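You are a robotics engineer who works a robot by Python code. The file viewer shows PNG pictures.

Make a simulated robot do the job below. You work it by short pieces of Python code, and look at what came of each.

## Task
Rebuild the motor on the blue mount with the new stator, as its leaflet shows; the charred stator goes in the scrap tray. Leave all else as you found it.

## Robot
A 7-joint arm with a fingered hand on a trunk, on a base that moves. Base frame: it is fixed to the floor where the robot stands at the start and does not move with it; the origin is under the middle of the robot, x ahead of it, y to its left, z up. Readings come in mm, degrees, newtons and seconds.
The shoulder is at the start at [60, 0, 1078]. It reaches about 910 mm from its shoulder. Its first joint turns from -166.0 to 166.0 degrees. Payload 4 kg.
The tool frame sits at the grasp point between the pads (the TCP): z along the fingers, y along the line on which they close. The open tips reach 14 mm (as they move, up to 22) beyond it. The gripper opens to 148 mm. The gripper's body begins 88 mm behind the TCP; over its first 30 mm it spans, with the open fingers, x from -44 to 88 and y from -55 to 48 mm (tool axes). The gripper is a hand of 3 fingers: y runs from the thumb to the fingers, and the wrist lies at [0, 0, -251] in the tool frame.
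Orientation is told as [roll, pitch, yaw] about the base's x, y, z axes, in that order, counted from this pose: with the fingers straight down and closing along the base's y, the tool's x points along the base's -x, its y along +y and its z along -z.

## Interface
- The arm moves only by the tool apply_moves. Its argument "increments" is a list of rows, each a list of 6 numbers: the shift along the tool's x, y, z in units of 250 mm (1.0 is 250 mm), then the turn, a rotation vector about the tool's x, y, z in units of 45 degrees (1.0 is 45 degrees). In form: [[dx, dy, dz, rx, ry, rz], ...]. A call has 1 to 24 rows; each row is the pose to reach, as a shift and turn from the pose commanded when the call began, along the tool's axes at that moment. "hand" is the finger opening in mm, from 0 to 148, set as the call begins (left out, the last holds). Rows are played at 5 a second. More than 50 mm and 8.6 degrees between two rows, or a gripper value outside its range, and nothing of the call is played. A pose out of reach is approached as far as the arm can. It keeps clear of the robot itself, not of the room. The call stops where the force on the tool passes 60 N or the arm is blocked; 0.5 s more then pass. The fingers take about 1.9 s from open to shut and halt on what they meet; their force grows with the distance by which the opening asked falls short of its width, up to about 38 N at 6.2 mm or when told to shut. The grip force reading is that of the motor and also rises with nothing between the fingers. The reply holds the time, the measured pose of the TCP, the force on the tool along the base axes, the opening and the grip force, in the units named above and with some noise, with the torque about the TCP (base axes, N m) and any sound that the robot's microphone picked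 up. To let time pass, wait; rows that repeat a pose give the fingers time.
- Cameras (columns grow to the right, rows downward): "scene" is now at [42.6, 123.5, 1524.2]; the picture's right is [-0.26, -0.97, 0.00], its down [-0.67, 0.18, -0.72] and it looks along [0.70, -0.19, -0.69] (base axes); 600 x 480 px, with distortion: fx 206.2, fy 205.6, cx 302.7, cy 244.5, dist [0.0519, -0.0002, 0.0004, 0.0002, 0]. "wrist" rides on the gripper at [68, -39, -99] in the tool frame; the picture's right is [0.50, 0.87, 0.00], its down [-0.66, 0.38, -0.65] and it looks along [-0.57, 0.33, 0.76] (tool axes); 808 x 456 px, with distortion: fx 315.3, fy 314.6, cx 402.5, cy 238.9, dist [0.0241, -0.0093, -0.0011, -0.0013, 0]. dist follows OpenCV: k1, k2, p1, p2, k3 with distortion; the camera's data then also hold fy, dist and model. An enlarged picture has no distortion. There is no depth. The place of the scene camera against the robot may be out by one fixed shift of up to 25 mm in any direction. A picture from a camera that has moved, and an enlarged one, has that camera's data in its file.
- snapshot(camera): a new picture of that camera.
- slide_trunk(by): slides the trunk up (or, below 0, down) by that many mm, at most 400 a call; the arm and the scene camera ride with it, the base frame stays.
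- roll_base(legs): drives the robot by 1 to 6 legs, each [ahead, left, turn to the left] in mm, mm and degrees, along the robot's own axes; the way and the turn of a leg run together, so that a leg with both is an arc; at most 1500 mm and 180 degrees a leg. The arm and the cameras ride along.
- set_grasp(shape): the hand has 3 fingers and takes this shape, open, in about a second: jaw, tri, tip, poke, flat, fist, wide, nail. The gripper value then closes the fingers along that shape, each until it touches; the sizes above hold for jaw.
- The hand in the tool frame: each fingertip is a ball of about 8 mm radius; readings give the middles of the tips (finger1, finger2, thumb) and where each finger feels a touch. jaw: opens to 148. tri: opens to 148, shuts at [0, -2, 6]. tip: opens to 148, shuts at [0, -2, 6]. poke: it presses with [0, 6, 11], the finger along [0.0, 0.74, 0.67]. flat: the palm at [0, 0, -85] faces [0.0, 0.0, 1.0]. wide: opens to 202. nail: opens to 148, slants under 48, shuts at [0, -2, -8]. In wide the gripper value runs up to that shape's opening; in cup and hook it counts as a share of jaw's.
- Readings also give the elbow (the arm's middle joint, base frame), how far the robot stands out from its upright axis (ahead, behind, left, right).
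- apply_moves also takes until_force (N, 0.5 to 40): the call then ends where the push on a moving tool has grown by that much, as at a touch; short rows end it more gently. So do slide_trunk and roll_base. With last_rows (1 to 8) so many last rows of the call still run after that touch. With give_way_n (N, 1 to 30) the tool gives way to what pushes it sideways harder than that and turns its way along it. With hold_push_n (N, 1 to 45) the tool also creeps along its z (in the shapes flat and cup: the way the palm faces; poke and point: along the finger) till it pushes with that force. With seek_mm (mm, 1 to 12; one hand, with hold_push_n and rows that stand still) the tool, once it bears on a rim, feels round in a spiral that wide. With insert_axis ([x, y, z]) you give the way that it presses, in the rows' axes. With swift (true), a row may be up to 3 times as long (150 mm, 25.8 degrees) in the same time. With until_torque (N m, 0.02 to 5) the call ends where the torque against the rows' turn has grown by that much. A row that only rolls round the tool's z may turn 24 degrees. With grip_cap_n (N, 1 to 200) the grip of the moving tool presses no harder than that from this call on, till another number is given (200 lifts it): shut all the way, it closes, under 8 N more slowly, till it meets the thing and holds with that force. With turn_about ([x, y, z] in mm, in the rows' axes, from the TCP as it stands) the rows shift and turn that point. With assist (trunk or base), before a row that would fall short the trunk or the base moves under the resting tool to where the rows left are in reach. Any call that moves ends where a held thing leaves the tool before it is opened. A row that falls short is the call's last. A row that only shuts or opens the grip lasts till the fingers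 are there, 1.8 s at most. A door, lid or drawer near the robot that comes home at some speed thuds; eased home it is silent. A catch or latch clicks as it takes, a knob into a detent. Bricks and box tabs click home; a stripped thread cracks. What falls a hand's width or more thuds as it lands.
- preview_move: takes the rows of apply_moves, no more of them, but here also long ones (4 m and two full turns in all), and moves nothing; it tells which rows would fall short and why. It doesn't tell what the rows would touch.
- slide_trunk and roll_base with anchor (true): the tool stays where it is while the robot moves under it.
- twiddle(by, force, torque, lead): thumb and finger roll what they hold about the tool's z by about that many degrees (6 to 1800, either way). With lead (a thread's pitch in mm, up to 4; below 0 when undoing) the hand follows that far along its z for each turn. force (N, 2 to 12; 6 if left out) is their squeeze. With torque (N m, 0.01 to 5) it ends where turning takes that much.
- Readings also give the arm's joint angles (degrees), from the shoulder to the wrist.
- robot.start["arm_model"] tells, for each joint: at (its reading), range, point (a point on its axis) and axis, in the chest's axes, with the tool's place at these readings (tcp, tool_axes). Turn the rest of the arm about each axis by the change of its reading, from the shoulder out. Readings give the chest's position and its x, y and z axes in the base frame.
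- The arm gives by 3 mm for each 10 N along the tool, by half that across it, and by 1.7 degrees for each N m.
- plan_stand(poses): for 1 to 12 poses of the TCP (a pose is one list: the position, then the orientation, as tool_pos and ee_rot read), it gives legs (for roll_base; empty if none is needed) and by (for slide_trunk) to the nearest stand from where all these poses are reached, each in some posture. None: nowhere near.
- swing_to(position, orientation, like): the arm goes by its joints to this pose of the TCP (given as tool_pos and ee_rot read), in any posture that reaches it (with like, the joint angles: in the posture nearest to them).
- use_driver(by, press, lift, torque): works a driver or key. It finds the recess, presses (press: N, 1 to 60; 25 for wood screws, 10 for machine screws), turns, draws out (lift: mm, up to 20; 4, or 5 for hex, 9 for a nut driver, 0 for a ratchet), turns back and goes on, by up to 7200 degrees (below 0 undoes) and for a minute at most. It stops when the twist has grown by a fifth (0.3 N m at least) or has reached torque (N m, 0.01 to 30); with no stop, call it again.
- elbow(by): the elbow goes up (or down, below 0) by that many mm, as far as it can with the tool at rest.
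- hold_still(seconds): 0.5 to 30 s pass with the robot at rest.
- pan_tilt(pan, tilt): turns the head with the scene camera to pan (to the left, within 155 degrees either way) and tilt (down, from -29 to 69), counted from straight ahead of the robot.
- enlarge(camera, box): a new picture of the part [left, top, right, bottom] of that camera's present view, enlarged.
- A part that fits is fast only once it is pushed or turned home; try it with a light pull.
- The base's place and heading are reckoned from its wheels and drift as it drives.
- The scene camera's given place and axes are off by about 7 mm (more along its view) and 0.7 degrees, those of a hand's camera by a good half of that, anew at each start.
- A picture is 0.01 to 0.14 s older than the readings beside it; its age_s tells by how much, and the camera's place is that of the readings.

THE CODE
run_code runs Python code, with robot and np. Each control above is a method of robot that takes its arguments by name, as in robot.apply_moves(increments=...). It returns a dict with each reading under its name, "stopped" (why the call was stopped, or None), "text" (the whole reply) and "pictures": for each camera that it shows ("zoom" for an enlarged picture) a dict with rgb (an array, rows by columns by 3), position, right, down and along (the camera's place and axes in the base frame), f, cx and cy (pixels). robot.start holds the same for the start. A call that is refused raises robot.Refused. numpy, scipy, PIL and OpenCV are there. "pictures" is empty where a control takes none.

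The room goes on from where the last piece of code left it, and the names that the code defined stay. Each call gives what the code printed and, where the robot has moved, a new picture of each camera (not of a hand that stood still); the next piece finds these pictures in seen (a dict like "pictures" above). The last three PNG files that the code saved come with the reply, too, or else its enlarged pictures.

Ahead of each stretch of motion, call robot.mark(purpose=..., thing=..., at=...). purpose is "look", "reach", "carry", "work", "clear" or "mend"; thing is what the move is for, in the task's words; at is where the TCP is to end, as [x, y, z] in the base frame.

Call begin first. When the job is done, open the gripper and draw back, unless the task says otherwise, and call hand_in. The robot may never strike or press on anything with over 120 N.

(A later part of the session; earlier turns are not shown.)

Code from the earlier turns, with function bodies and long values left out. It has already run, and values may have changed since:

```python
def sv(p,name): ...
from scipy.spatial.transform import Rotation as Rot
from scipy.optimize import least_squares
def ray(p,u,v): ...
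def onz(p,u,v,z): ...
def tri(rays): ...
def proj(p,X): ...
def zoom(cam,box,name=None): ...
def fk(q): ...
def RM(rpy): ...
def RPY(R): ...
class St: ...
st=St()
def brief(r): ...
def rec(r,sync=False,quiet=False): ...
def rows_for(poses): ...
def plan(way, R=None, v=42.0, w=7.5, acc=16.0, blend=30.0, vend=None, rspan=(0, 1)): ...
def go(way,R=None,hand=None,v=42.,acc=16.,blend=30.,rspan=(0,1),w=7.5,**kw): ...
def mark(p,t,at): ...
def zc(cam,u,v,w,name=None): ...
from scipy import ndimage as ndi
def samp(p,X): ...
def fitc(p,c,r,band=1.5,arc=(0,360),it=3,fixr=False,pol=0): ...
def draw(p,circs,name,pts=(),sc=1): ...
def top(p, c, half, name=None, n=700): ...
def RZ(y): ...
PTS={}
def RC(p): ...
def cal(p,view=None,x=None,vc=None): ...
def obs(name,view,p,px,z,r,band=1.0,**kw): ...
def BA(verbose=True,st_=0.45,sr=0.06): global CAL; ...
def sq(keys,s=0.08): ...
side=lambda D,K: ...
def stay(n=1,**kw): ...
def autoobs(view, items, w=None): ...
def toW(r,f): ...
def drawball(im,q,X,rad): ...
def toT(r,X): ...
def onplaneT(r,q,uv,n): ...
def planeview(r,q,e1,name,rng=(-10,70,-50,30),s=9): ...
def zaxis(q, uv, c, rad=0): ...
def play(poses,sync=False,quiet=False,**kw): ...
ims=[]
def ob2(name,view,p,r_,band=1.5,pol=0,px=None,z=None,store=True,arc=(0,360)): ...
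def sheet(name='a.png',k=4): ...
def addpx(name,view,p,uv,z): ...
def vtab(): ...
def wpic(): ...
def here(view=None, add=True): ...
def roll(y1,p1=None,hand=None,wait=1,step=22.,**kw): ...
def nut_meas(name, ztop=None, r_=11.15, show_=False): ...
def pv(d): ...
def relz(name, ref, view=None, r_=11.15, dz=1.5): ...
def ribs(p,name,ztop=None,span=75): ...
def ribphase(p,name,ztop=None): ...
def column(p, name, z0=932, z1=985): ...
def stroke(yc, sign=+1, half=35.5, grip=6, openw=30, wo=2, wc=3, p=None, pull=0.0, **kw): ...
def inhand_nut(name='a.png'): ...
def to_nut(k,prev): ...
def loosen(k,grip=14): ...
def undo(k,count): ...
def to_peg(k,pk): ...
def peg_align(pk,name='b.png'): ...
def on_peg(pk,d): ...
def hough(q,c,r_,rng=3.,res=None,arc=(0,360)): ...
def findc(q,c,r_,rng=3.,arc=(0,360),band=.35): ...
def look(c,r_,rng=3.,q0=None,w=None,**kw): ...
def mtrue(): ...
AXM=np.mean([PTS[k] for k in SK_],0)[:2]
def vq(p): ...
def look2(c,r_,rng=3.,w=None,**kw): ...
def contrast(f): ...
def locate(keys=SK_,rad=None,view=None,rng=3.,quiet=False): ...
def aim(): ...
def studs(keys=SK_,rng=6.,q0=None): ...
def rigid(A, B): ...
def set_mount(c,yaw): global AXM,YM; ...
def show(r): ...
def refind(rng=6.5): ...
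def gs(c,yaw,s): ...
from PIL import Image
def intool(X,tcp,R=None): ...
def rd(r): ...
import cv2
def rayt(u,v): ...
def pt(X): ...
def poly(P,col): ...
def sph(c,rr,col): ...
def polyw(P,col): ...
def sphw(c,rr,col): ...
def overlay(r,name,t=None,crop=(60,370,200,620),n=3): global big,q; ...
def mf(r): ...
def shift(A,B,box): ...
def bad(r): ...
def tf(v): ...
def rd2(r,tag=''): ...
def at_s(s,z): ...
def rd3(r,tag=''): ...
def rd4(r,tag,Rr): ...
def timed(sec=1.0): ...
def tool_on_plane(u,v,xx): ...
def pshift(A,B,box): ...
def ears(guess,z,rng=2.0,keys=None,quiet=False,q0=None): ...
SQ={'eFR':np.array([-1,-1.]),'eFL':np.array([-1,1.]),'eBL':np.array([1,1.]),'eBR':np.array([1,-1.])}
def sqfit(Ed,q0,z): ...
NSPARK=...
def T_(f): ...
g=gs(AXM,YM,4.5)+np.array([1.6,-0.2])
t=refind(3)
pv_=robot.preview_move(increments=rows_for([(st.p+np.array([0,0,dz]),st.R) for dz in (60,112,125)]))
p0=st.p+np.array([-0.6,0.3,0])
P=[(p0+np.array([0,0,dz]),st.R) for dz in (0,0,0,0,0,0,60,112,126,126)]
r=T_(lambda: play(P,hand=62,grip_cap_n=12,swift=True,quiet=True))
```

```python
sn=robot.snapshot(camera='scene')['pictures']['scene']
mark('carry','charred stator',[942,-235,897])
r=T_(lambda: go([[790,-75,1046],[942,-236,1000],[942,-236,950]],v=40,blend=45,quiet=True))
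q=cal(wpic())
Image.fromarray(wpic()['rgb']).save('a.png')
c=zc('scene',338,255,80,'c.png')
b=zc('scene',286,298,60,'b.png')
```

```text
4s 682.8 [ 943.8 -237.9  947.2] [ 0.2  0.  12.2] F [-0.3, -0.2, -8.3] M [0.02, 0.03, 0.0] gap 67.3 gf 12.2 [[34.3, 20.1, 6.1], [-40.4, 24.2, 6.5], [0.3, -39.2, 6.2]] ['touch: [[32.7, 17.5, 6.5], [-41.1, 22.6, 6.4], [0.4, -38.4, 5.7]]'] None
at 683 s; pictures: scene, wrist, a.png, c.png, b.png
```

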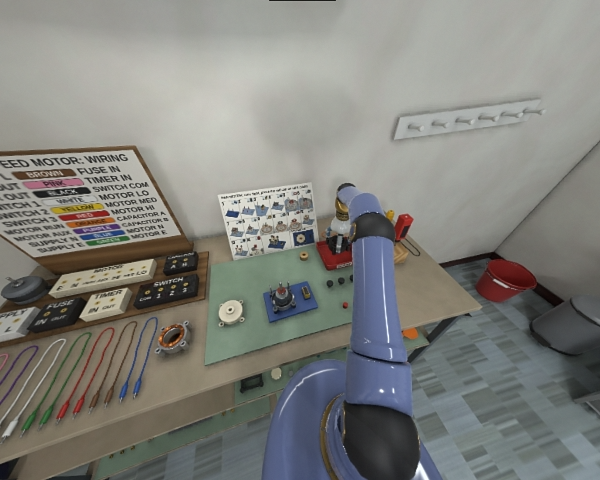

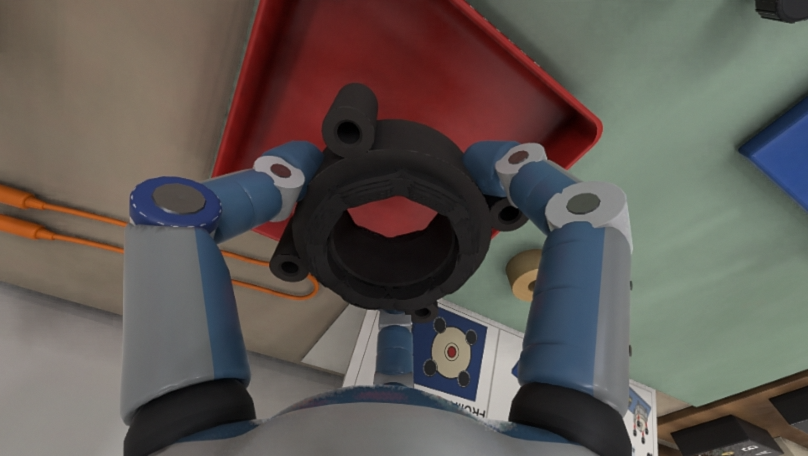

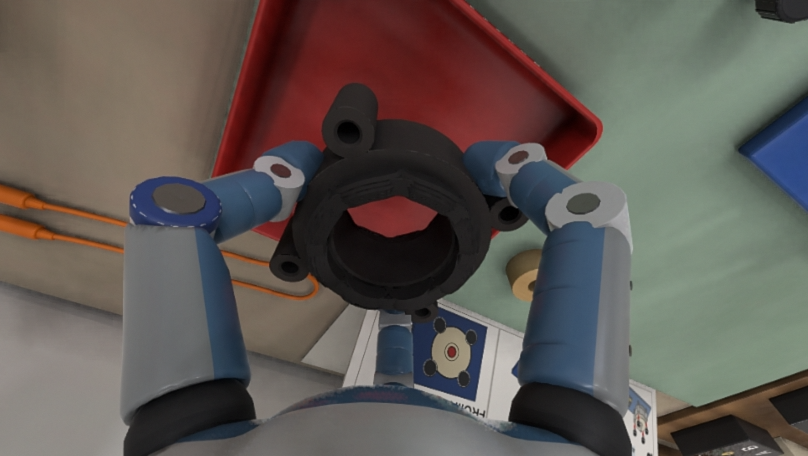

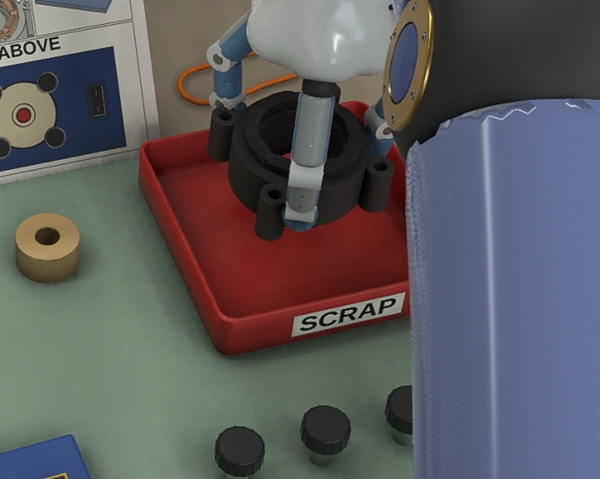

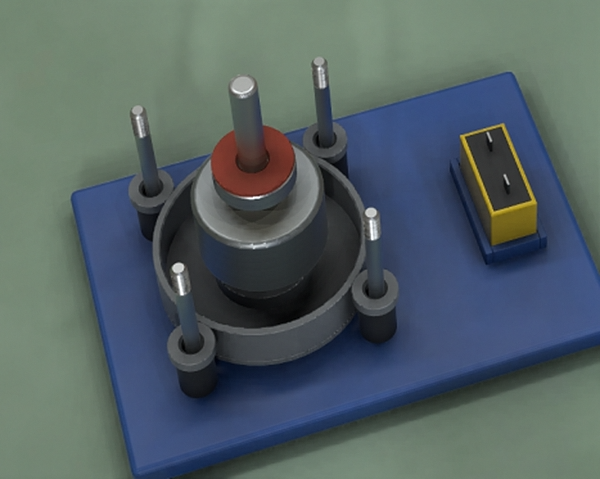

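```python
for uv in [(601,125),(470,5),(530,60),(575,168),(260,5),(235,90),(214,165),(258,232)]:
    print(uv,np.round(onz(q,uv[0],uv[1],900),1))
T=q['position']-RM(st.last['ee_rot'])@mtrue(); print('TCP',T)
E2={k:np.array(onz(q,uv[0],uv[1],T[2]+12)) for k,uv in {'eFR':(348,129),'eFL':(508,213),'eBR':(290,267),'eBL':(424,312)}.items()}
c_,z_,y_,res=sqfit(E2,q,T[2]+12); print(c_,z_,y_,res,intool([c_[0],c_[1],z_],T,RM(st.last['ee_rot'])))
```

```text
(601, 125) [ 856.9 -177.1  900. ]
(470, 5) [ 869.6 -261.7  900. ]
(530, 60) [ 864.4 -227.6  900. ]
(575, 168) [ 877.  -164.6  900. ]
(260, 5) [ 925.2 -322.4  900. ]
(235, 90) [ 962.2 -316.7  900. ]
(214, 165) [1006.4 -309.3  900. ]
(258, 232) [1034.3 -271.1  900. ]
TCP [ 942.13 -237.31  948.08]
[ 943.9  -235.26] 958.6454879780518 14.571986844205384 2.027250911035991 [ -2.16   1.67 -10.56]
at 683 s; pictures: none, as the robot has not moved
```

```python
xy=np.array([943.5,-235.0])
r=go([[xy[0],xy[1],912]],v=30,quiet=True)
r=T_(lambda: play([(np.array([xy[0],xy[1],z]),st.R) for z in (908,905,902.5,900,898,896,894)],until_force=6.0,quiet=True))
print(st.p)
```

```text
7s 685.5 [ 944.9 -235.9  904.8] [ 0.1  0.1 12.1] F [0.4, 0.8, -5.6] M [-0.06, 0.14, -0.01] gap 67.9 gf 11.9 [[35.3, 19.1, 6.2], [-40.4, 24.2, 6.5], [0.3, -39.2, 6.2]] ['touch: [[31.8, 17.9, 5.1], [-39.7, 24.7, 5.9], [-0.8, -38.4, 5.9]]'] stopped in row 4: the force on the tool changed by as much as was asked; the commanded pose now lies on the row's line, as far along as the tool got
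[ 943.5  -235.    904.81]
at 686 s; pictures: scene, wrist
```

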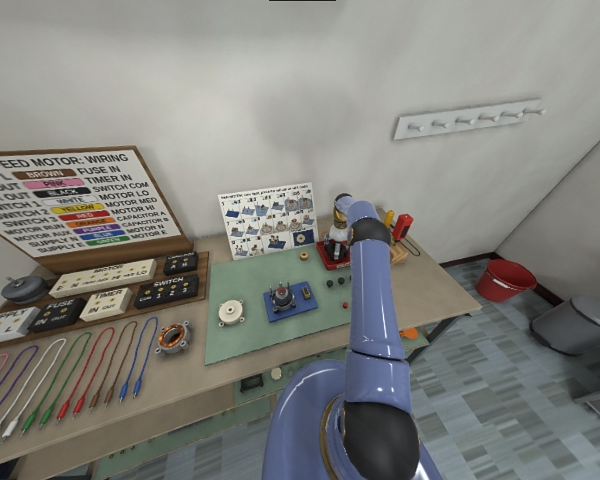

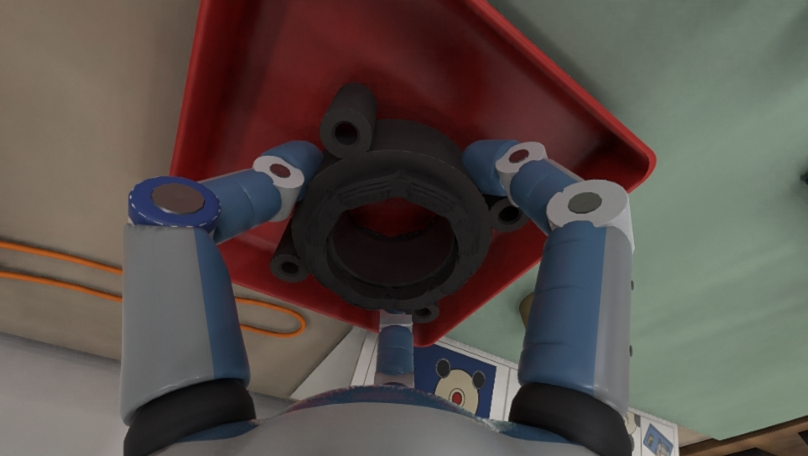

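```python
mark('clear','charred stator',[943.5,-235,960])
r=T_(lambda: play([(st.p+np.array([0,0,dz]),st.R) for dz in (-1.5,-2,-2)],hand=96,quiet=True))
Image.fromarray(wpic()['rgb']).save('b.png')
mark('reach','new stator',[623.5,370.5,889])
r=T_(lambda: go([[943.5,-235,1000],[800,-85,1040],[716,20,1040]],R=RZ(11.0),v=45,blend=40,quiet=True))
Image.fromarray(wpic()['rgb']).save('a.png')
c=zc('scene',338,255,80,'c.png')
```

```text
7s 686.6 [ 944.6 -234.7  903.2] [ 0.2 -0.1 12.1] F [-0.5, 0.9, 0.2] M [0.01, 0.01, 0.0] gap 93.4 gf 0.0 [[46.6, 25.6, 6.5], [-51.5, 28.6, 5.7], [0.2, -52.7, 5.8]] [] None
5s 689.6 [ 712.9   17.1 1041.6] [-0.1 -0.3 11. ] F [-0.6, 0.9, -0.4] M [0.0, -0.01, 0.0] gap 97.0 gf 0.0 [[48.0, 28.4, 5.1], [-47.4, 28.1, 5.5], [-0.1, -56.4, 6.4]] [] None
at 690 s; pictures: scene, wrist, b.png, a.png, c.png
```

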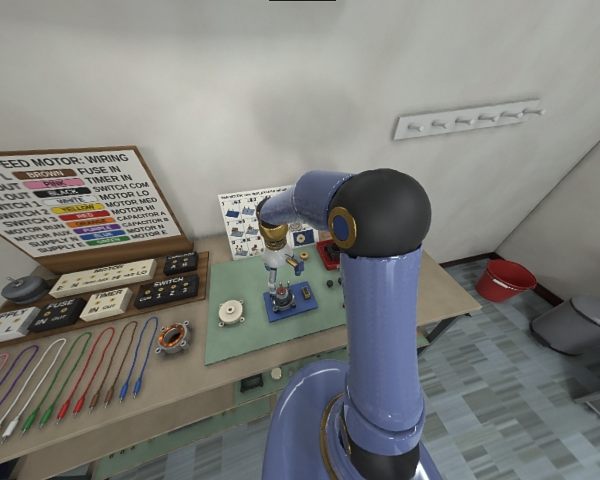

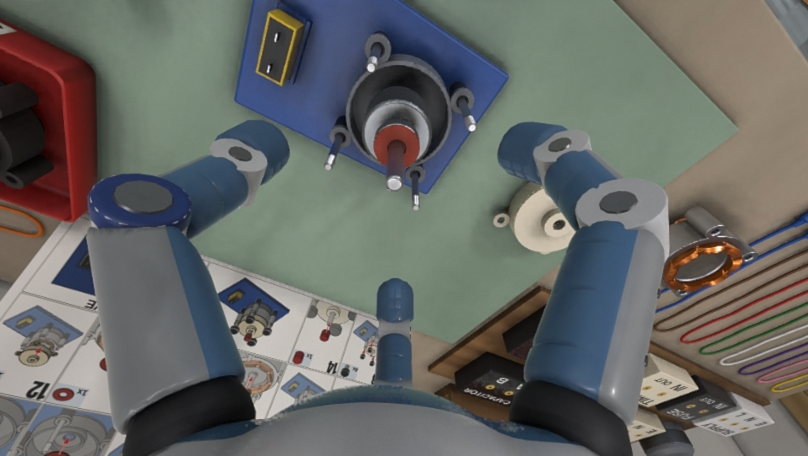

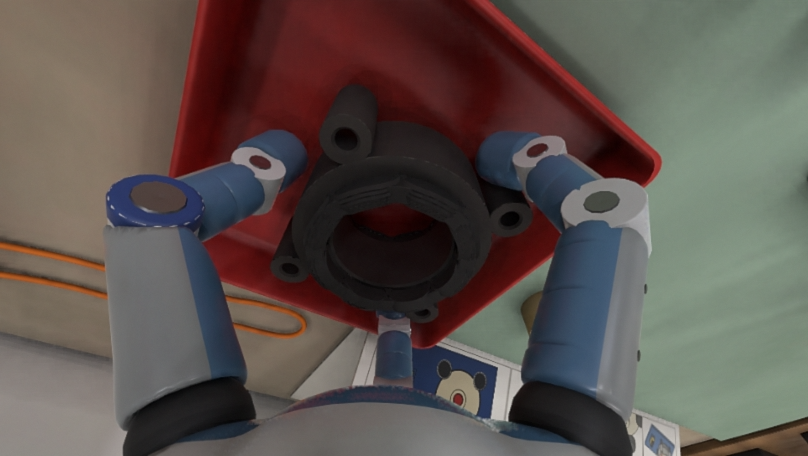

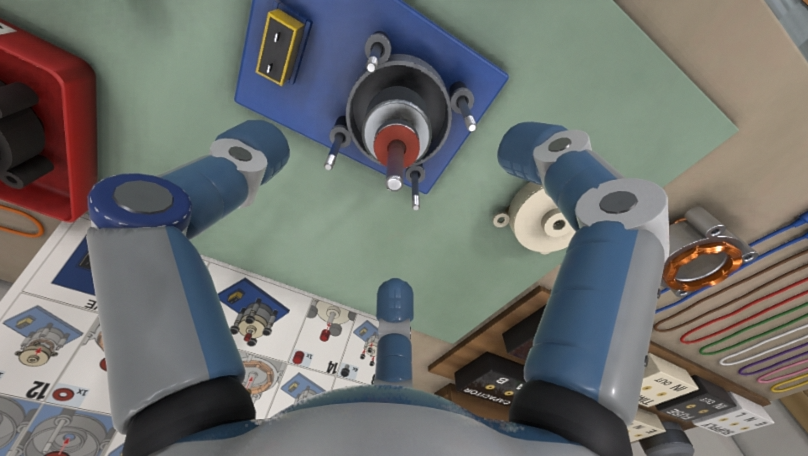

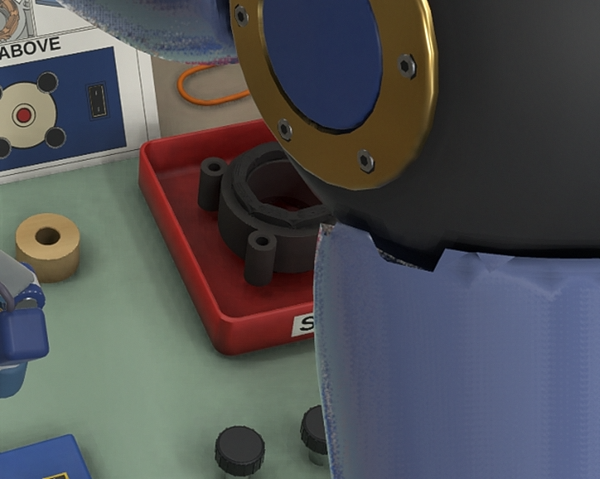

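```python
q=cal(wpic())
Sg={k:np.array(onz(q,uv[0],uv[1],958.0)) for k,uv in {'sFR':(371,68),'sFL':(472,129),'sBL':(416,206),'sBR':(327,167)}.items()}
c0_=np.mean([v[:2] for v in Sg.values()],0); print(c0_)
set_mount(c0_,YM); t=refind(2.0); t=refind(1.0); print(AXM,YM,t,st.p)
q=cal(wpic()); q['position']=q['position']+st.vc[:3]
pz=zc('wrist',398,125,230); qz=cal(pz); qz['position']=qz['position']+st.vc[:3]
ims.clear()
sh=np.array(onz(q,394,184,1001.3)); print('shaft guess',sh)
f=look(sh,4.0,1.5,q0=q); print('shaft top',f['c']+st.vc[:3]*[1,1,0],f['r'],f['inl'])
fw=fitc(qz,[AXM[0],AXM[1],957.4],13.6,band=2.5); print('washer',fw['c'],fw['r'],fw['inl'])
fr=fitc(qz,[AXM[0],AXM[1],941.0],23.0,band=2.5); print('rotor top',fr['c'],fr['r'],fr['inl'])
fs=fitc(qz,[AXM[0],AXM[1],908.0],39.5,band=1.5); print('shield rim',fs['c'],fs['r'],fs['inl'])
draw(qz,[(fw['c'],fw['r']),(fr['c'],fr['r']),(fs['c'],fs['r'])],'b.png')
Image.fromarray(pz['rgb']).save('a.png'); sheet('c.png')
```

```text
[718.01  21.73]
  sFR [692.33 -18.44 958.03] [ 0.48 -0.34] r 1.98 120 ct 263 True
  sFL [677.69  47.7  958.03] [-0.49 -0.18] r 1.99 120 ct 263 True
  sBL [743.79  62.35 958.03] [-0.39  0.8 ] r 1.97 120 ct 143 True
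  sBR [758.39  -3.8  958.03] [0.56 0.63] r 1.97 120 ct 162 True
mount 0.781090878084853 1.0048474333214807 [717.72  21.69] [0.03 0.02 0.03 0.03]
 used ['sFR', 'sFL', 'sBL', 'sBR'] shift [-0.01  0.02 -0.83 -0.01  0.   -0.  ] cost 0.9 TCP [ 713.82   18.05 1040.61] cmd [ 716.   20. 1040.]
  sFR [692.33 -18.44 958.03] [0.23 0.05] r 1.98 120 ct 259 True
  sFL [677.68  47.69 958.03] [0.14 0.39] r 1.98 120 ct 258 True
  sBL [743.77  62.34 958.03] [0.44 0.47] r 1.97 120 ct 140 True
  sBR [758.39  -3.8  958.03] [0.49 0.13] r 1.97 120 ct 155 True
mount 0.005648628275286563 1.0047219480156975 [717.72  21.69] [0.03 0.01 0.02 0.03]
 used ['sFR', 'sFL', 'sBL', 'sBR'] shift [-0.01  0.03 -0.82 -0.01  0.   -0.  ] cost 0.9 TCP [ 713.82   18.06 1040.61] cmd [ 716.   20. 1040.]
[717.72  21.69] 12.484856518700518 [ 713.82   18.06 1040.61] [ 716.   20. 1040.]
shaft guess [ 718.2   21.2 1001.3]
shaft top [ 719.27   21.81 1001.3 ] 3.917128805949072 108
washer [717.75  21.52 957.4 ] 14.795933127577989 78
rotor top [717.63  20.98 941.  ] 21.56722232807043 77
shield rim [717.89  22.58 908.  ] 39.70868973271138 96
at 690 s; pictures: b.png, a.png, c.png
```

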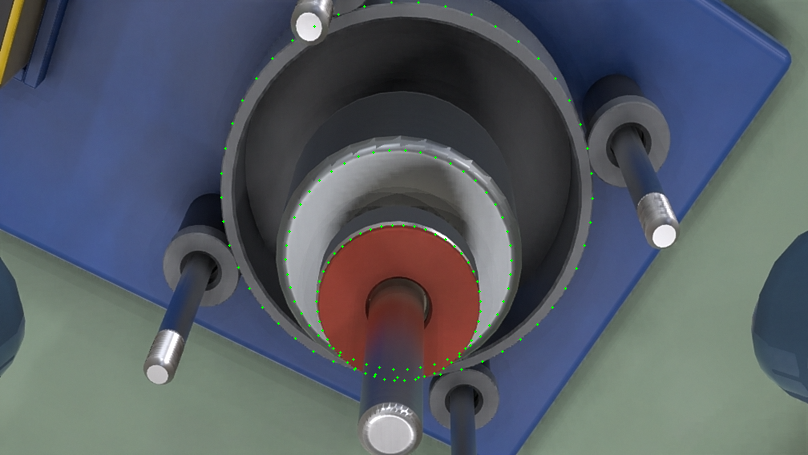

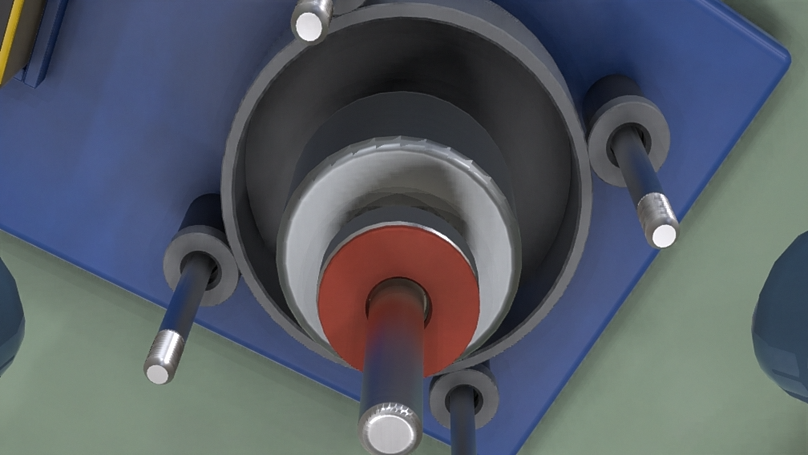

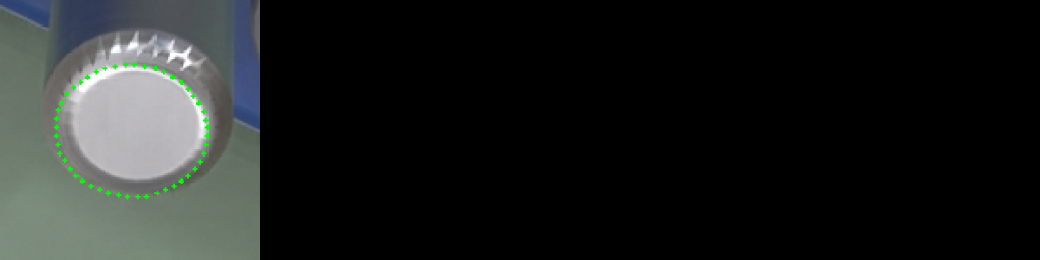

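```python
mark('reach','new stator',[625,370.6,888.5])
r=go([[660,250,1030],[625,370.6,990],[625,370.6,925]],R=RZ(9.6),hand=106,v=45,blend=40); 
def nsguess(c,yaw): return {k:np.r_[np.array(c)+47.65/np.sqrt(2)*(Rot.from_euler('z',yaw,degrees=True).as_matrix()[:2,:2]@SQ[k]),0] for k in SQ}
Ed,q0=ears(nsguess(NSPARK[0],NSPARK[2]),900.0,rng=3)
c_,z_,y_,res=sqfit(Ed,q0,900.0); T=q0['position']-RM(st.last['ee_rot'])@mtrue()
print(c_,z_,y_,res,'in tool',intool([c_[0],c_[1],z_],T,RM(r['ee_rot'])))
g=gs(c_,y_,4.1)+(st.p-T)[:2]; print(g)
if np.linalg.norm(g-st.p[:2])<4:
    r=go([[g[0],g[1],915],[g[0],g[1],888.0]],R=RZ(y_),v=30,blend=6)
    Ed,q0=ears(nsguess(c_,y_),z_,rng=3)
    c_,z_,y_,res=sqfit(Ed,q0,z_); T=q0['position']-RM(st.last['ee_rot'])@mtrue()
    print(c_,z_,y_,res,'in tool',intool([c_[0],c_[1],z_],T,RM(r['ee_rot'])))
Image.fromarray(wpic()['rgb']).save('a.png')
```

```text
t=692.6 pos=[624.4, 370.4, 926.9] rot=[0.2, 0.0, 9.9] F=[-0.4, 0.3, 0.3] M=[-0.02, -0.01, 0.01] gap=101.5 gf=0.0 cmd [625.  370.6 925. ]
  eFR [595.33 335.44 900.  ] r 4.68 107 ct 26 True
  eFL [584.04 402.4  900.  ] r 4.68 109 ct 73 True
  eBL [651.04 413.8  900.  ] r 4.67 110 ct 55 True
  eBR [662.25 346.76 900.  ] r 4.67 108 ct 149 True
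[622.66 374.18] 901.0556053182224 9.581841451875215 0.06977448351802905 in tool [ 1.19  3.78 25.43]
[623.84 370.17]
t=693.8 pos=[622.5, 368.9, 889.8] rot=[0.2, 0.0, 9.9] F=[0.2, -0.3, -1.2] M=[-0.03, -0.01, -0.03] gap=101.5 gf=0.1 cmd [623.84 370.17 888.  ]
  eFR [595.4  335.32 901.06] r 4.65 102 ct 48 True
  eFL [584.24 401.95 901.06] r 4.63 105 ct 46 True
  eBL [650.89 413.18 901.06] r 4.63 109 ct 25 True
  eBR [661.92 346.5  901.06] r 4.64 111 ct 101 True
[622.96 374.11] 901.279906910817 9.503781455170484 0.07819540585429322 in tool [ -1.18   4.14 -11.79]
at 694 s; pictures: scene, wrist, a.png
```

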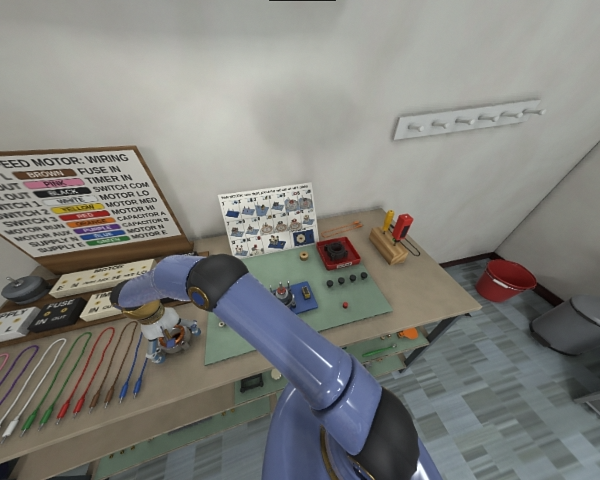

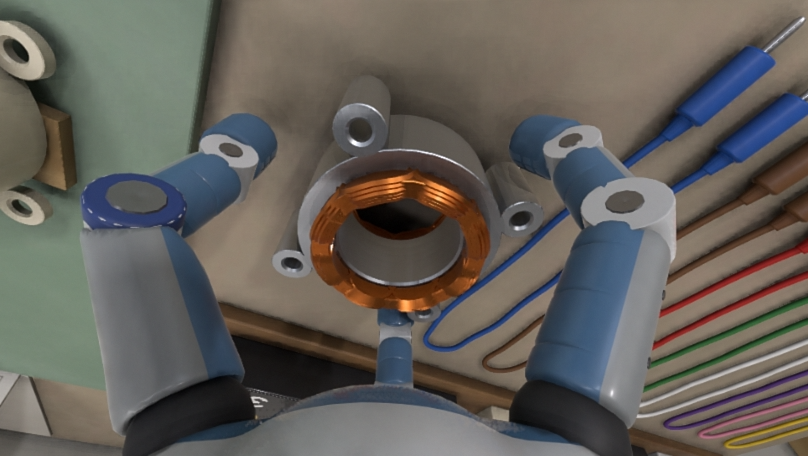

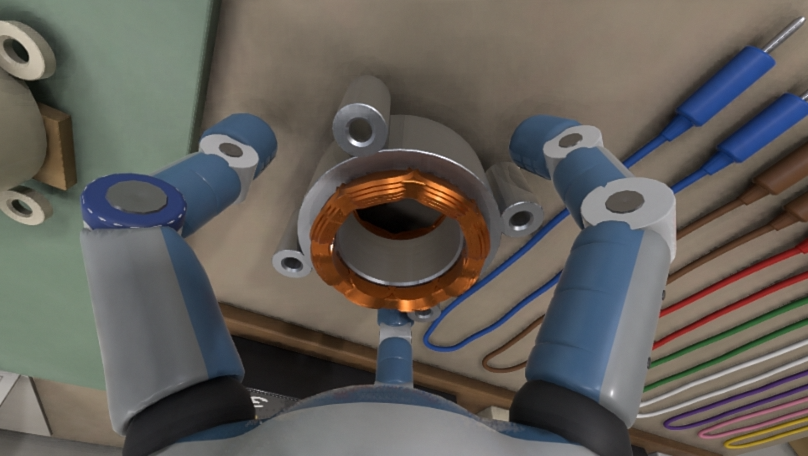

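```python
p0=st.p+np.array([0.9,0.3,0])
r=play([(p0,st.R)],quiet=True)
r=T_(lambda: stay(1,hand=0,grip_cap_n=10,quiet=True))
if r['gripper_force']>8 and not bad(r):
    g=gs(AXM,YM,4.1)+np.array([1.2,0.3])
    mark('carry','new stator',[g[0],g[1],928])
    r=T_(lambda: go([[p0[0],p0[1],1000],[680,170,1048],[g[0],g[1],1048]],R=RZ(YM),v=42,blend=50,quiet=True))
Image.fromarray(wpic()['rgb']).save('a.png')
```

```text
3s 696.4 [623.7 370.  888.6] [0.2 0.  9.9] F [-0.7, 0.5, 0.1] M [0.02, 0.0, -0.04] gap 74.5 gf 9.4 [[41.0, 23.8, 6.2], [-42.1, 24.9, 6.1], [0.4, -42.7, 5.1]] ['mean force: [0.18, -0.27, 0.08]', 'touch: [[36.8, 19.7, 6.3], [-38.5, 21.0, 6.3], [-0.4, -37.1, 5.5]]'] None
5s 699.7 [ 720.8   17.1 1050.6] [ 0.4  0.2 12.5] F [0.0, 0.2, -8.3] M [-0.03, -0.01, -0.03] gap 74.5 gf 9.4 [[41.0, 23.8, 6.2], [-42.1, 24.9, 6.1], [0.4, -42.7, 5.1]] ['touch: [[36.1, 19.1, 5.4], [-38.1, 21.5, 5.6], [-1.2, -36.3, 5.6]]'] None
at 700 s; pictures: scene, wrist, a.png
```

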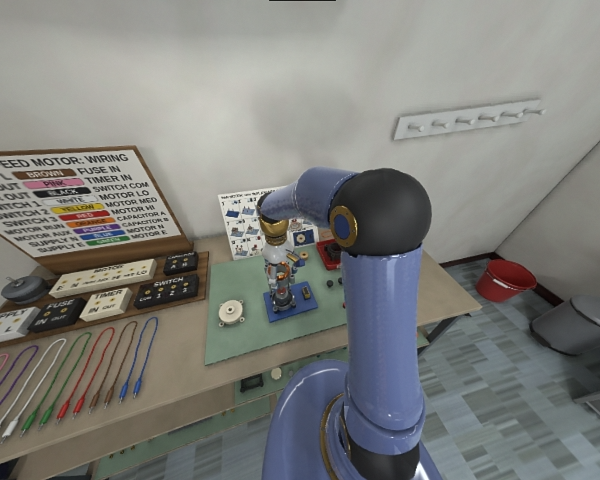

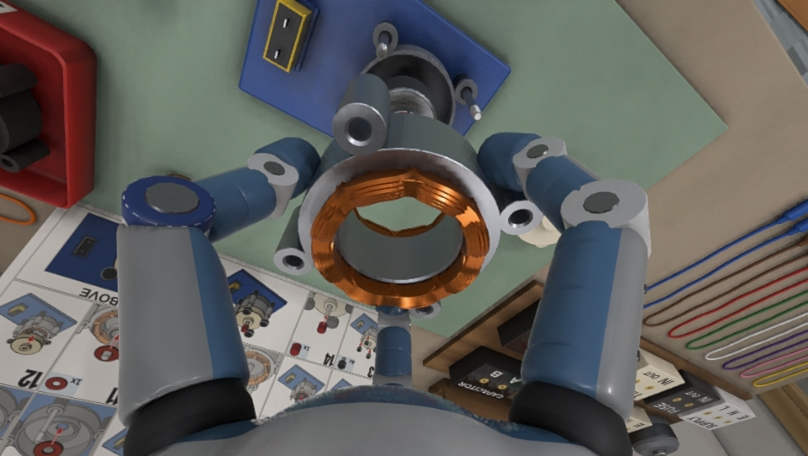

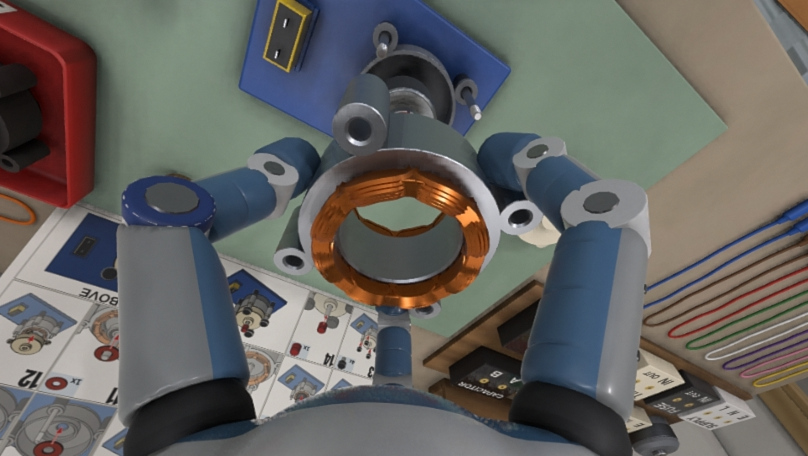

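```python
H=47.65/np.sqrt(2)
def pnp(Ed,q0):
    o=q0['position']; ks=list(Ed); D_=np.array([(Ed[k]-o)/np.linalg.norm(Ed[k]-o) for k in ks]); Mo=np.array([np.r_[SQ[k]*H,0] for k in ks])
    c,z,y,_=sqfit(Ed,q0,Ed[ks[0]][2])
    def res(x):
        P=x[:3]+Rot.from_euler('xyz',x[3:],degrees=True).apply(Mo)-o
        return np.r_[np.cross(P,D_).ravel()/0.04,x[3:5]/2.0]
    s_=least_squares(res,np.r_[c,z,0,0,y]); return s_.x,np.abs(s_.fun[:-2]).max()*0.04
def studs_now(q0,keys,rng=2.0,quiet=False):
    out={}
    for k in keys:
        f=look(PTS[k],1.96,rng,q0=q0)
        if f is None: continue
        ct=contrast(f); ok=f['inl']>85 and abs(f['r']-1.96)<.12 and ct>14
        if not quiet: print(' ',k,np.round(f['c'],2),np.round((f['c']-PTS[k])[:2],2),'r %.2f'%f['r'],f['inl'],'ct %.0f'%ct,ok)
        if ok: out['e'+k[1:]]=f['c']
    return out
def stator_align(keys=('sFR','sFL'),rng=2.0):
    q0=cal(wpic()); Rn=RM(st.last['ee_rot']); T=q0['position']-Rn@mtrue()
    cg=T+Rn@np.array([-1.0,4.1,-12.0]); yaw=np.degrees(np.arctan2(-Rn[0,1],Rn[1,1]))
    Ed,_=ears(nsguess(cg[:2],yaw),cg[2],rng=2.5,q0=q0,quiet=True)
    x,e=pnp(Ed,q0); Rs=Rot.from_euler('xyz',x[3:],degrees=True)
    bot=x[:3]+Rs.apply([0,0,-32.])
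    print('stator top',np.round(x[:3],2),'rpy',np.round(x[3:],2),'n',len(Ed),'err %.3f'%e,'bottom',np.round(bot,2),'in tool',np.round(Rn.T@(x[:3]-T),2))
    Sd=studs_now(q0,keys,rng)
    if len(Sd)>=2:
        c,z,y,res=sqfit(Sd,q0,958.03); print('studs',np.round(c,2),'z %.2f yaw %.2f'%(z,y),'res %.2f'%res,' offset',np.round(c-bot[:2],2),'dyaw %.2f gap %.1f'%(y-x[5],bot[2]-z))
        return x,bot,(c,z,y),q0
    return x,bot,None,q0
ims.clear()
x,bot,stt,q0=stator_align(rng=2.5)
print(st.p,q0['position']-RM(st.last['ee_rot'])@mtrue()); sheet('a.png')
```

```text
stator top [ 720.67   21.24 1060.21] rpy [-0.01  0.9  12.55] n 4 err 0.005 bottom [ 720.18   21.12 1028.21] in tool [ -1.33   4.06 -10.62]
  sFR [692.33 -18.65 958.03] [ 0.22 -0.16] r 2.02 120 ct 29 True
  sFL [677.62  47.27 958.03] [ 0.08 -0.04] r 1.97 120 ct 199 True
studs [717.8   21.54] z 958.47 yaw 12.57 res 0.00  offset [-2.38  0.41] dyaw 0.02 gap 69.7
[ 719.81   17.99 1048.  ] [ 720.2    17.05 1049.56]
at 700 s; pictures: a.png
```

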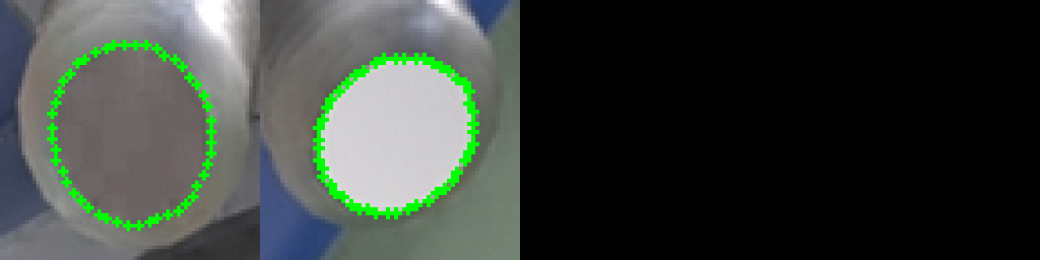

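```python
Rc=Rot.from_euler('y',-0.6,degrees=True).as_matrix()@st.R
p1=st.p+np.array([-2.6,0.4,0]); 
r=go([[p1[0],p1[1],1035],[p1[0],p1[1],1006]],R=Rc,v=22,blend=8,rspan=(0,.5))
r=stay(1,quiet=True); rd(r)
ims.clear()
x,bot,stt,q0=stator_align(keys=('sFR','sFL','sBR'),rng=2.5)
print(st.p,q0['position']-RM(st.last['ee_rot'])@mtrue()); sheet('a.png')
c=zc('scene',286,292,70,'c.png')
```

```text
t=700.9 pos=[717.7, 17.5, 1007.5] rot=[-0.1, -0.8, 12.5] F=[-0.3, 0.3, -9.3] M=[-0.01, 0.0, 0.01] gap=74.5 gf=9.8 cmd [ 717.21   18.39 1006.  ]
   > touch: [[36.1, 20.7, 6.1], [-38.1, 21.7, 5.7], [-1.4, -37.8, 5.5]]
701.2 [ 717.8   17.5 1007.6] [-0.1 -0.8 12.5] F [0.1, -0.7, -8.3] M [-0.05, 0.0, 0.01] gap 74.5 gf 10.1 [[40.1, 22.8, 5.6], [-42.3, 23.3, 5.2], [0.4, -42.7, 5.1]] ['mean force: [0.31, -0.22, -8.3]', 'touch: [[36.1, 20.6, 6.1], [-37.9, 21.0, 5.4], [-0.7, -37.9, 5.7]]'] None
stator top [ 716.55   21.08 1017.49] rpy [-0.55  0.03 12.29] n 4 err 0.022 bottom [716.6   20.78 985.49] in tool [-0.85  3.91 -9.93]
  sFR [691.19 -19.54 958.03] [-0.92 -1.05] r 1.98 98 ct 2 False
  sFL [679.87  44.71 958.03] [ 2.33 -2.6 ] r 1.95 92 ct 1 False
  sBR [757.41  -1.38 958.03] [-0.49  2.54] r 1.97 97 ct 3 False
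[ 717.21   18.39 1006.  ] [ 716.71   17.1  1007.55]
at 701 s; pictures: scene, wrist, a.png, c.png
```

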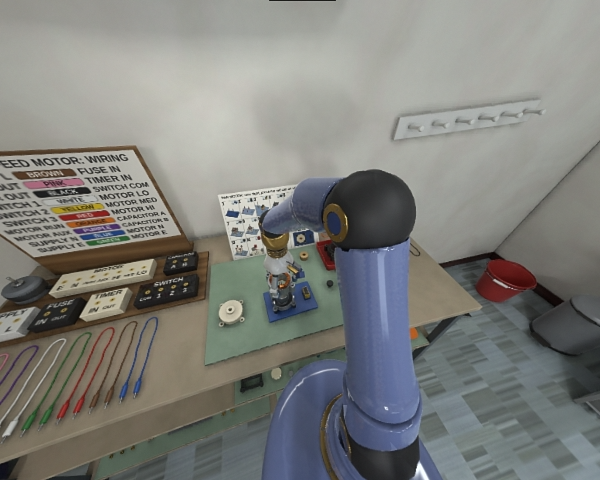

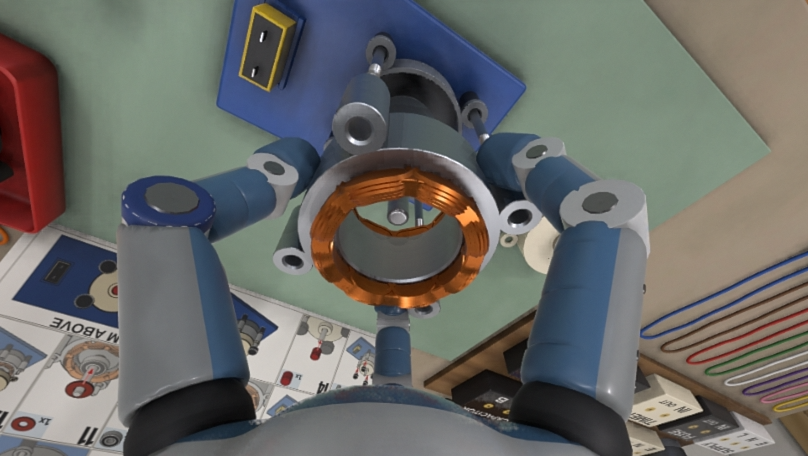

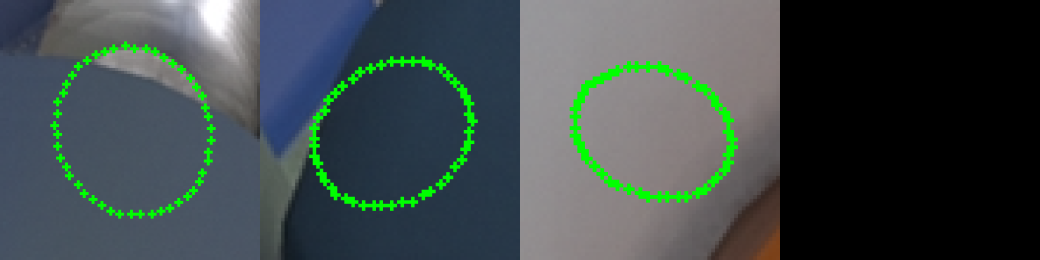

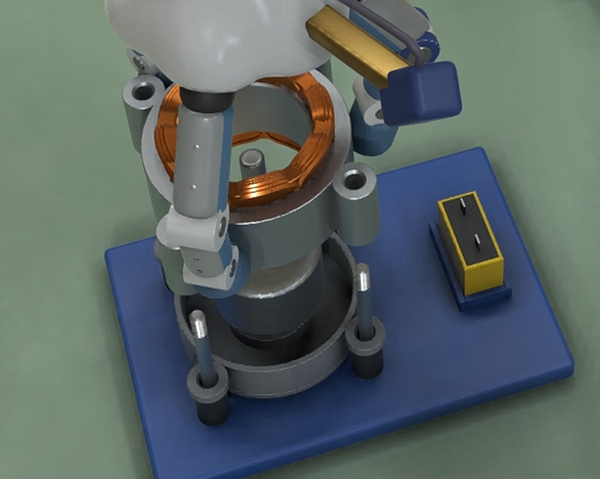

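```python
ims.clear()
f=look(np.array([718.0,21.3,1001.3]),3.3,2.5,q0=q0); print('shaft top',f['c'],f['r'],f['inl'])
def shank(k,zr,q0,rng=3.0,show=None):
    c=PTS[k].copy(); o=q0['position']; d=c[:2]-o[:2]; d/=np.linalg.norm(d); n=np.array([-d[1],d[0]])
    uv=proj(q0,np.r_[c[:2],np.mean(zr)])[0]; pz=zc('wrist',uv[0],uv[1],135); qz=cal(pz)
    zs=np.linspace(zr[0],zr[1],40); ls=np.arange(-rng-4,rng+4,0.05)
    X=np.stack([c[0]+np.outer(np.ones(40),ls)*n[0],c[1]+np.outer(np.ones(40),ls)*n[1],np.outer(zs,np.ones(len(ls)))],-1)
    I=np.nan_to_num(samp(qz,X)); G=np.median(np.linalg.norm(ndi.gaussian_filter1d(I,2,axis=1,order=1),axis=2),0)
    w=int(round(3.0/0.05)); sc=np.array([np.sqrt(G[i-w]*G[i+w]) if w<=i<len(ls)-w else 0 for i in range(len(ls))])
    i=sc.argmax()
    im=cv2.resize(np.clip(I,0,255).astype(np.uint8),(260,260)); 
    for j in (i-w,i+w): cv2.line(im,(int(j*260/len(ls)),0),(int(j*260/len(ls)),20),(0,255,0),1)
    ims.append(im)
    return n,ls[i],sc[i]
A_=[];b_=[]
for k,zr in {'sFR':(925,950),'sFL':(925,950),'sBL':(930,950)}.items():
    n,l,sc=shank(k,zr,q0); print(k,np.round(n,2),'%.2f'%l,'%.2f'%sc); A_.append(n); b_.append(l)
dxy=np.linalg.lstsq(np.array(A_),np.array(b_),rcond=None); print('studs centre',AXM+dxy[0],'res',dxy[1],'offset',AXM+dxy[0]-bot[:2])
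sheet('a.png')
```

```text
shaft top [ 717.37   20.66 1001.3 ] 3.3536560477689403 117
sFR [-0.39  0.92] -0.50 4.72
sFL [-0.96  0.29] 0.80 3.71
sBL [-0.73  0.68] 0.15 4.55
studs centre [716.57  20.67] res [0.] offset [-0.03 -0.11]
at 701 s; pictures: a.png
```

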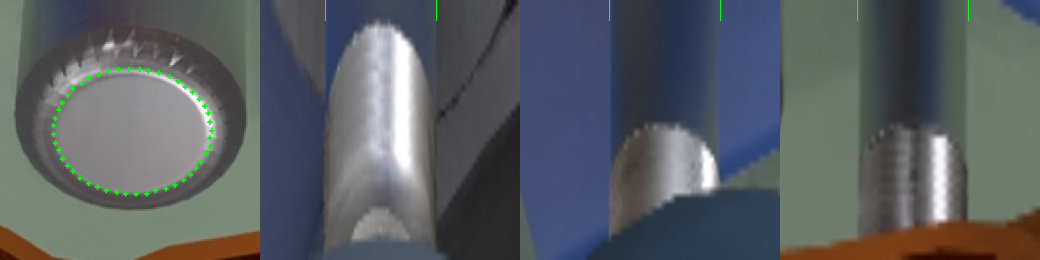

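```python
import inspect
print(st.p, st.R, AXM, YM)
p=robot.snapshot(camera='wrist')
from PIL import Image
Image.fromarray(p['pictures']['wrist']['rgb']).save('w0.png')
p2=robot.snapshot(camera='scene')
Image.fromarray(p2['pictures']['scene']['rgb']).save('s0.png')
print(p['text'])
```

```text
[ 717.21   18.39 1006.  ] [[-0.98 -0.22  0.01]
 [-0.22  0.98 -0.  ]
 [-0.01 -0.   -1.  ]] [717.72  21.69] 12.484856518700518
taken
at 701 s; pictures: w0.png, s0.png
```

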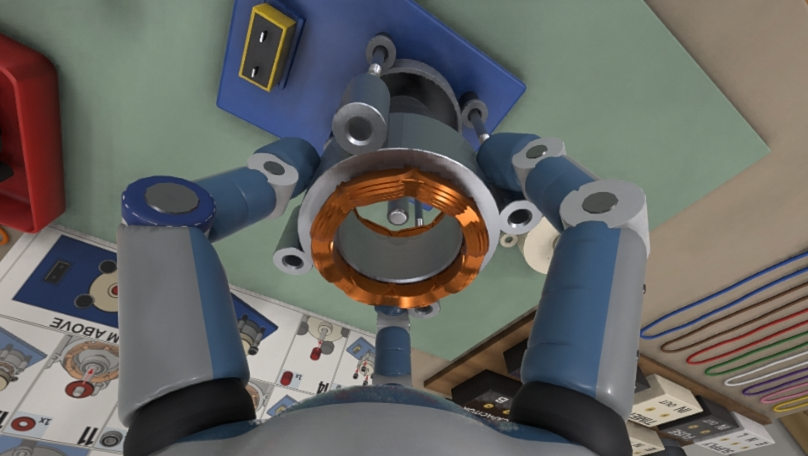

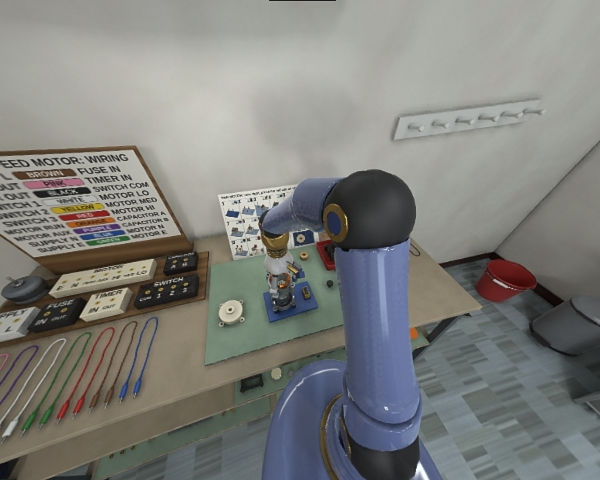

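```python
mark('carry','new stator',[717.2,18.4,929])
x,y=st.p[:2]
zs=[1002,997,992,987,983,980,977,974,971]
r=T_(lambda: play([(np.array([x,y,z]),st.R) for z in zs],quiet=True,until_force=5))
print(r['text'])
```

```text
6s 703.5 [718.1  18.6 971. ] [-0.1 -0.8 12.5] F [0.4, 0.2, -8.4] M [-0.03, 0.01, 0.03] gap 74.4 gf 9.8 [[42.4, 23.6, 5.6], [-42.3, 22.6, 6.1], [0.4, -42.7, 5.1]] ['touch: [[35.6, 19.6, 6.4], [-38.2, 21.1, 6.2], [-0.9, -37.8, 6.1]]'] None
clock: 703.5
tool_pos: [718.1, 18.6, 971.0]
ee_rot: [-0.1, -0.8, 12.5]
contact_force: [0.4, 0.2, -8.4]
moment: [-0.03, 0.01, 0.03]
finger_gap: 74.4
gripper_force: 9.8
shape: jaw
fingertips: [[42.4, 23.6, 5.6], [-42.3, 22.6, 6.1], [0.4, -42.7, 5.1]]
touch: [[35.6, 19.6, 6.4], [-38.2, 21.1, 6.2], [-0.9, -37.8, 6.1]]
joint angles: [3.2, 24.7, 18.0, 113.1, -11.1, 43.1, -71.8]
elbow: [494.8, -104.6, 1429.1]
joints allow a turn about the tool's z of: [310.0, -140.0]
trunk travel left (down, up): [-575.0, 15.0]
robot x, y, heading: [264.5, -143.2, 9.2]
stands out: [542.0, 324.0, 320.0, 296.0]
chest position: [266.5, -143.6, 1140.0]
chest axes: [[0.9864, 0.1642, -0.0006], [-0.1642, 0.9864, -0.0002], [0.0005, 0.0003, 1.0]]
head pan, tilt: [-15.0, 43.8]
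stops so far: 2, the hardest at 76 N
at 704 s; pictures: scene, wrist
```

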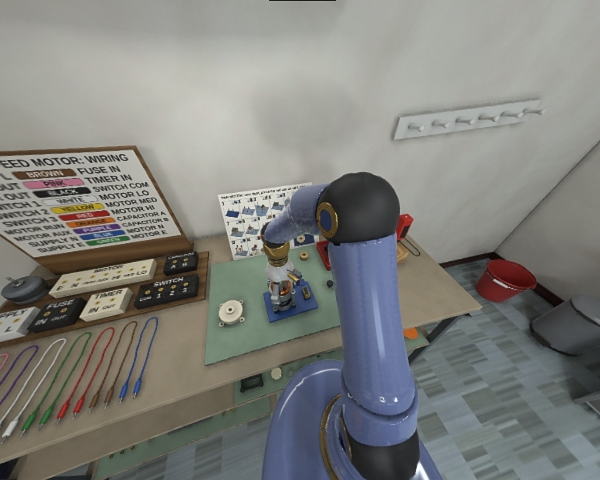

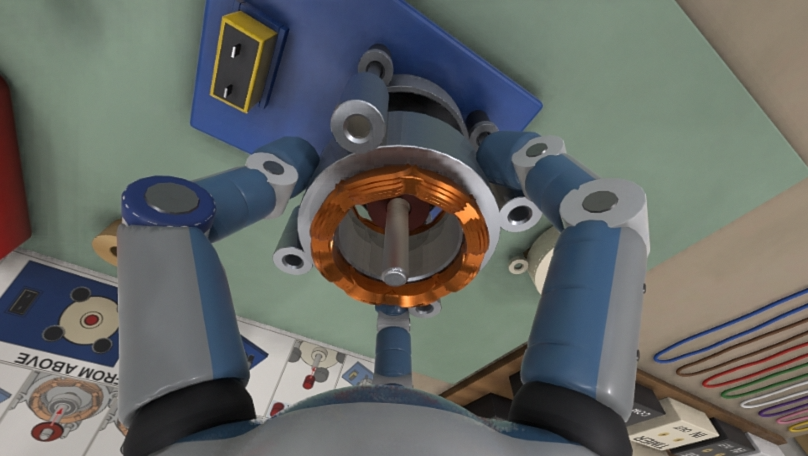

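```python
zs=[968,965,962,959,956,953,950,947]
r=T_(lambda: play([(np.array([x,y,z]),st.R) for z in zs],quiet=True,until_force=6))
```

```text
11s 705.4 [717.3  17.6 948.1] [-0.1 -0.8 12.4] F [2.1, -1.0, -6.9] M [-0.03, 0.03, -0.03] gap 72.3 gf 10.0 [[39.7, 22.5, 5.9], [-42.3, 22.6, 6.1], [0.2, -42.1, 5.8]] ['touch: [[35.1, 19.8, 5.0], [-39.1, 20.6, 6.0], [-0.8, -37.6, 6.2]]'] None
at 705 s; pictures: scene, wrist
```

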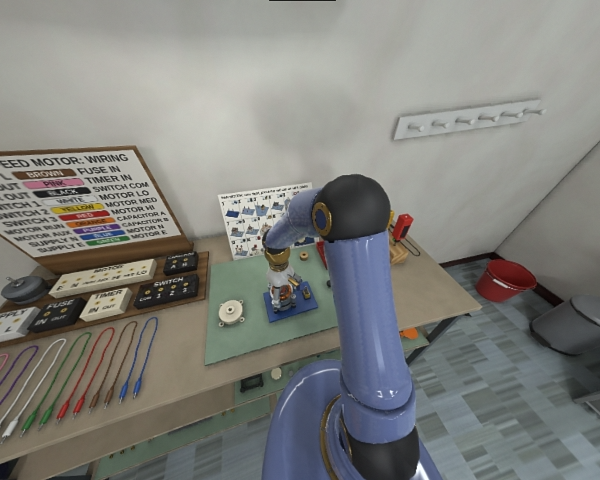

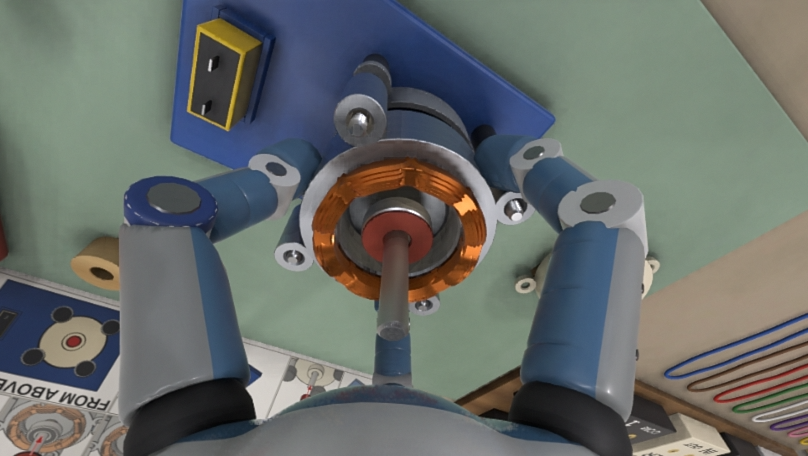

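```python
zs=[943,939,936,933]
r=T_(lambda: play([(np.array([x,y,z]),st.R) for z in zs],quiet=True))
```

```text
23s 706.7 [715.5  17.2 939.1] [ 0.3 -0.2 11.5] F [-2.2, -1.5, 5.8] M [0.22, 0.06, -0.31] gap 69.7 gf 10.5 [[34.3, 21.1, 5.1], [-42.2, 25.7, 6.3], [0.2, -38.8, 4.4]] ['touch: [[32.5, 19.8, 5.5], [-41.6, 25.2, 6.0], [0.5, -35.0, 5.0]]'] None
at 707 s; pictures: scene, wrist
```

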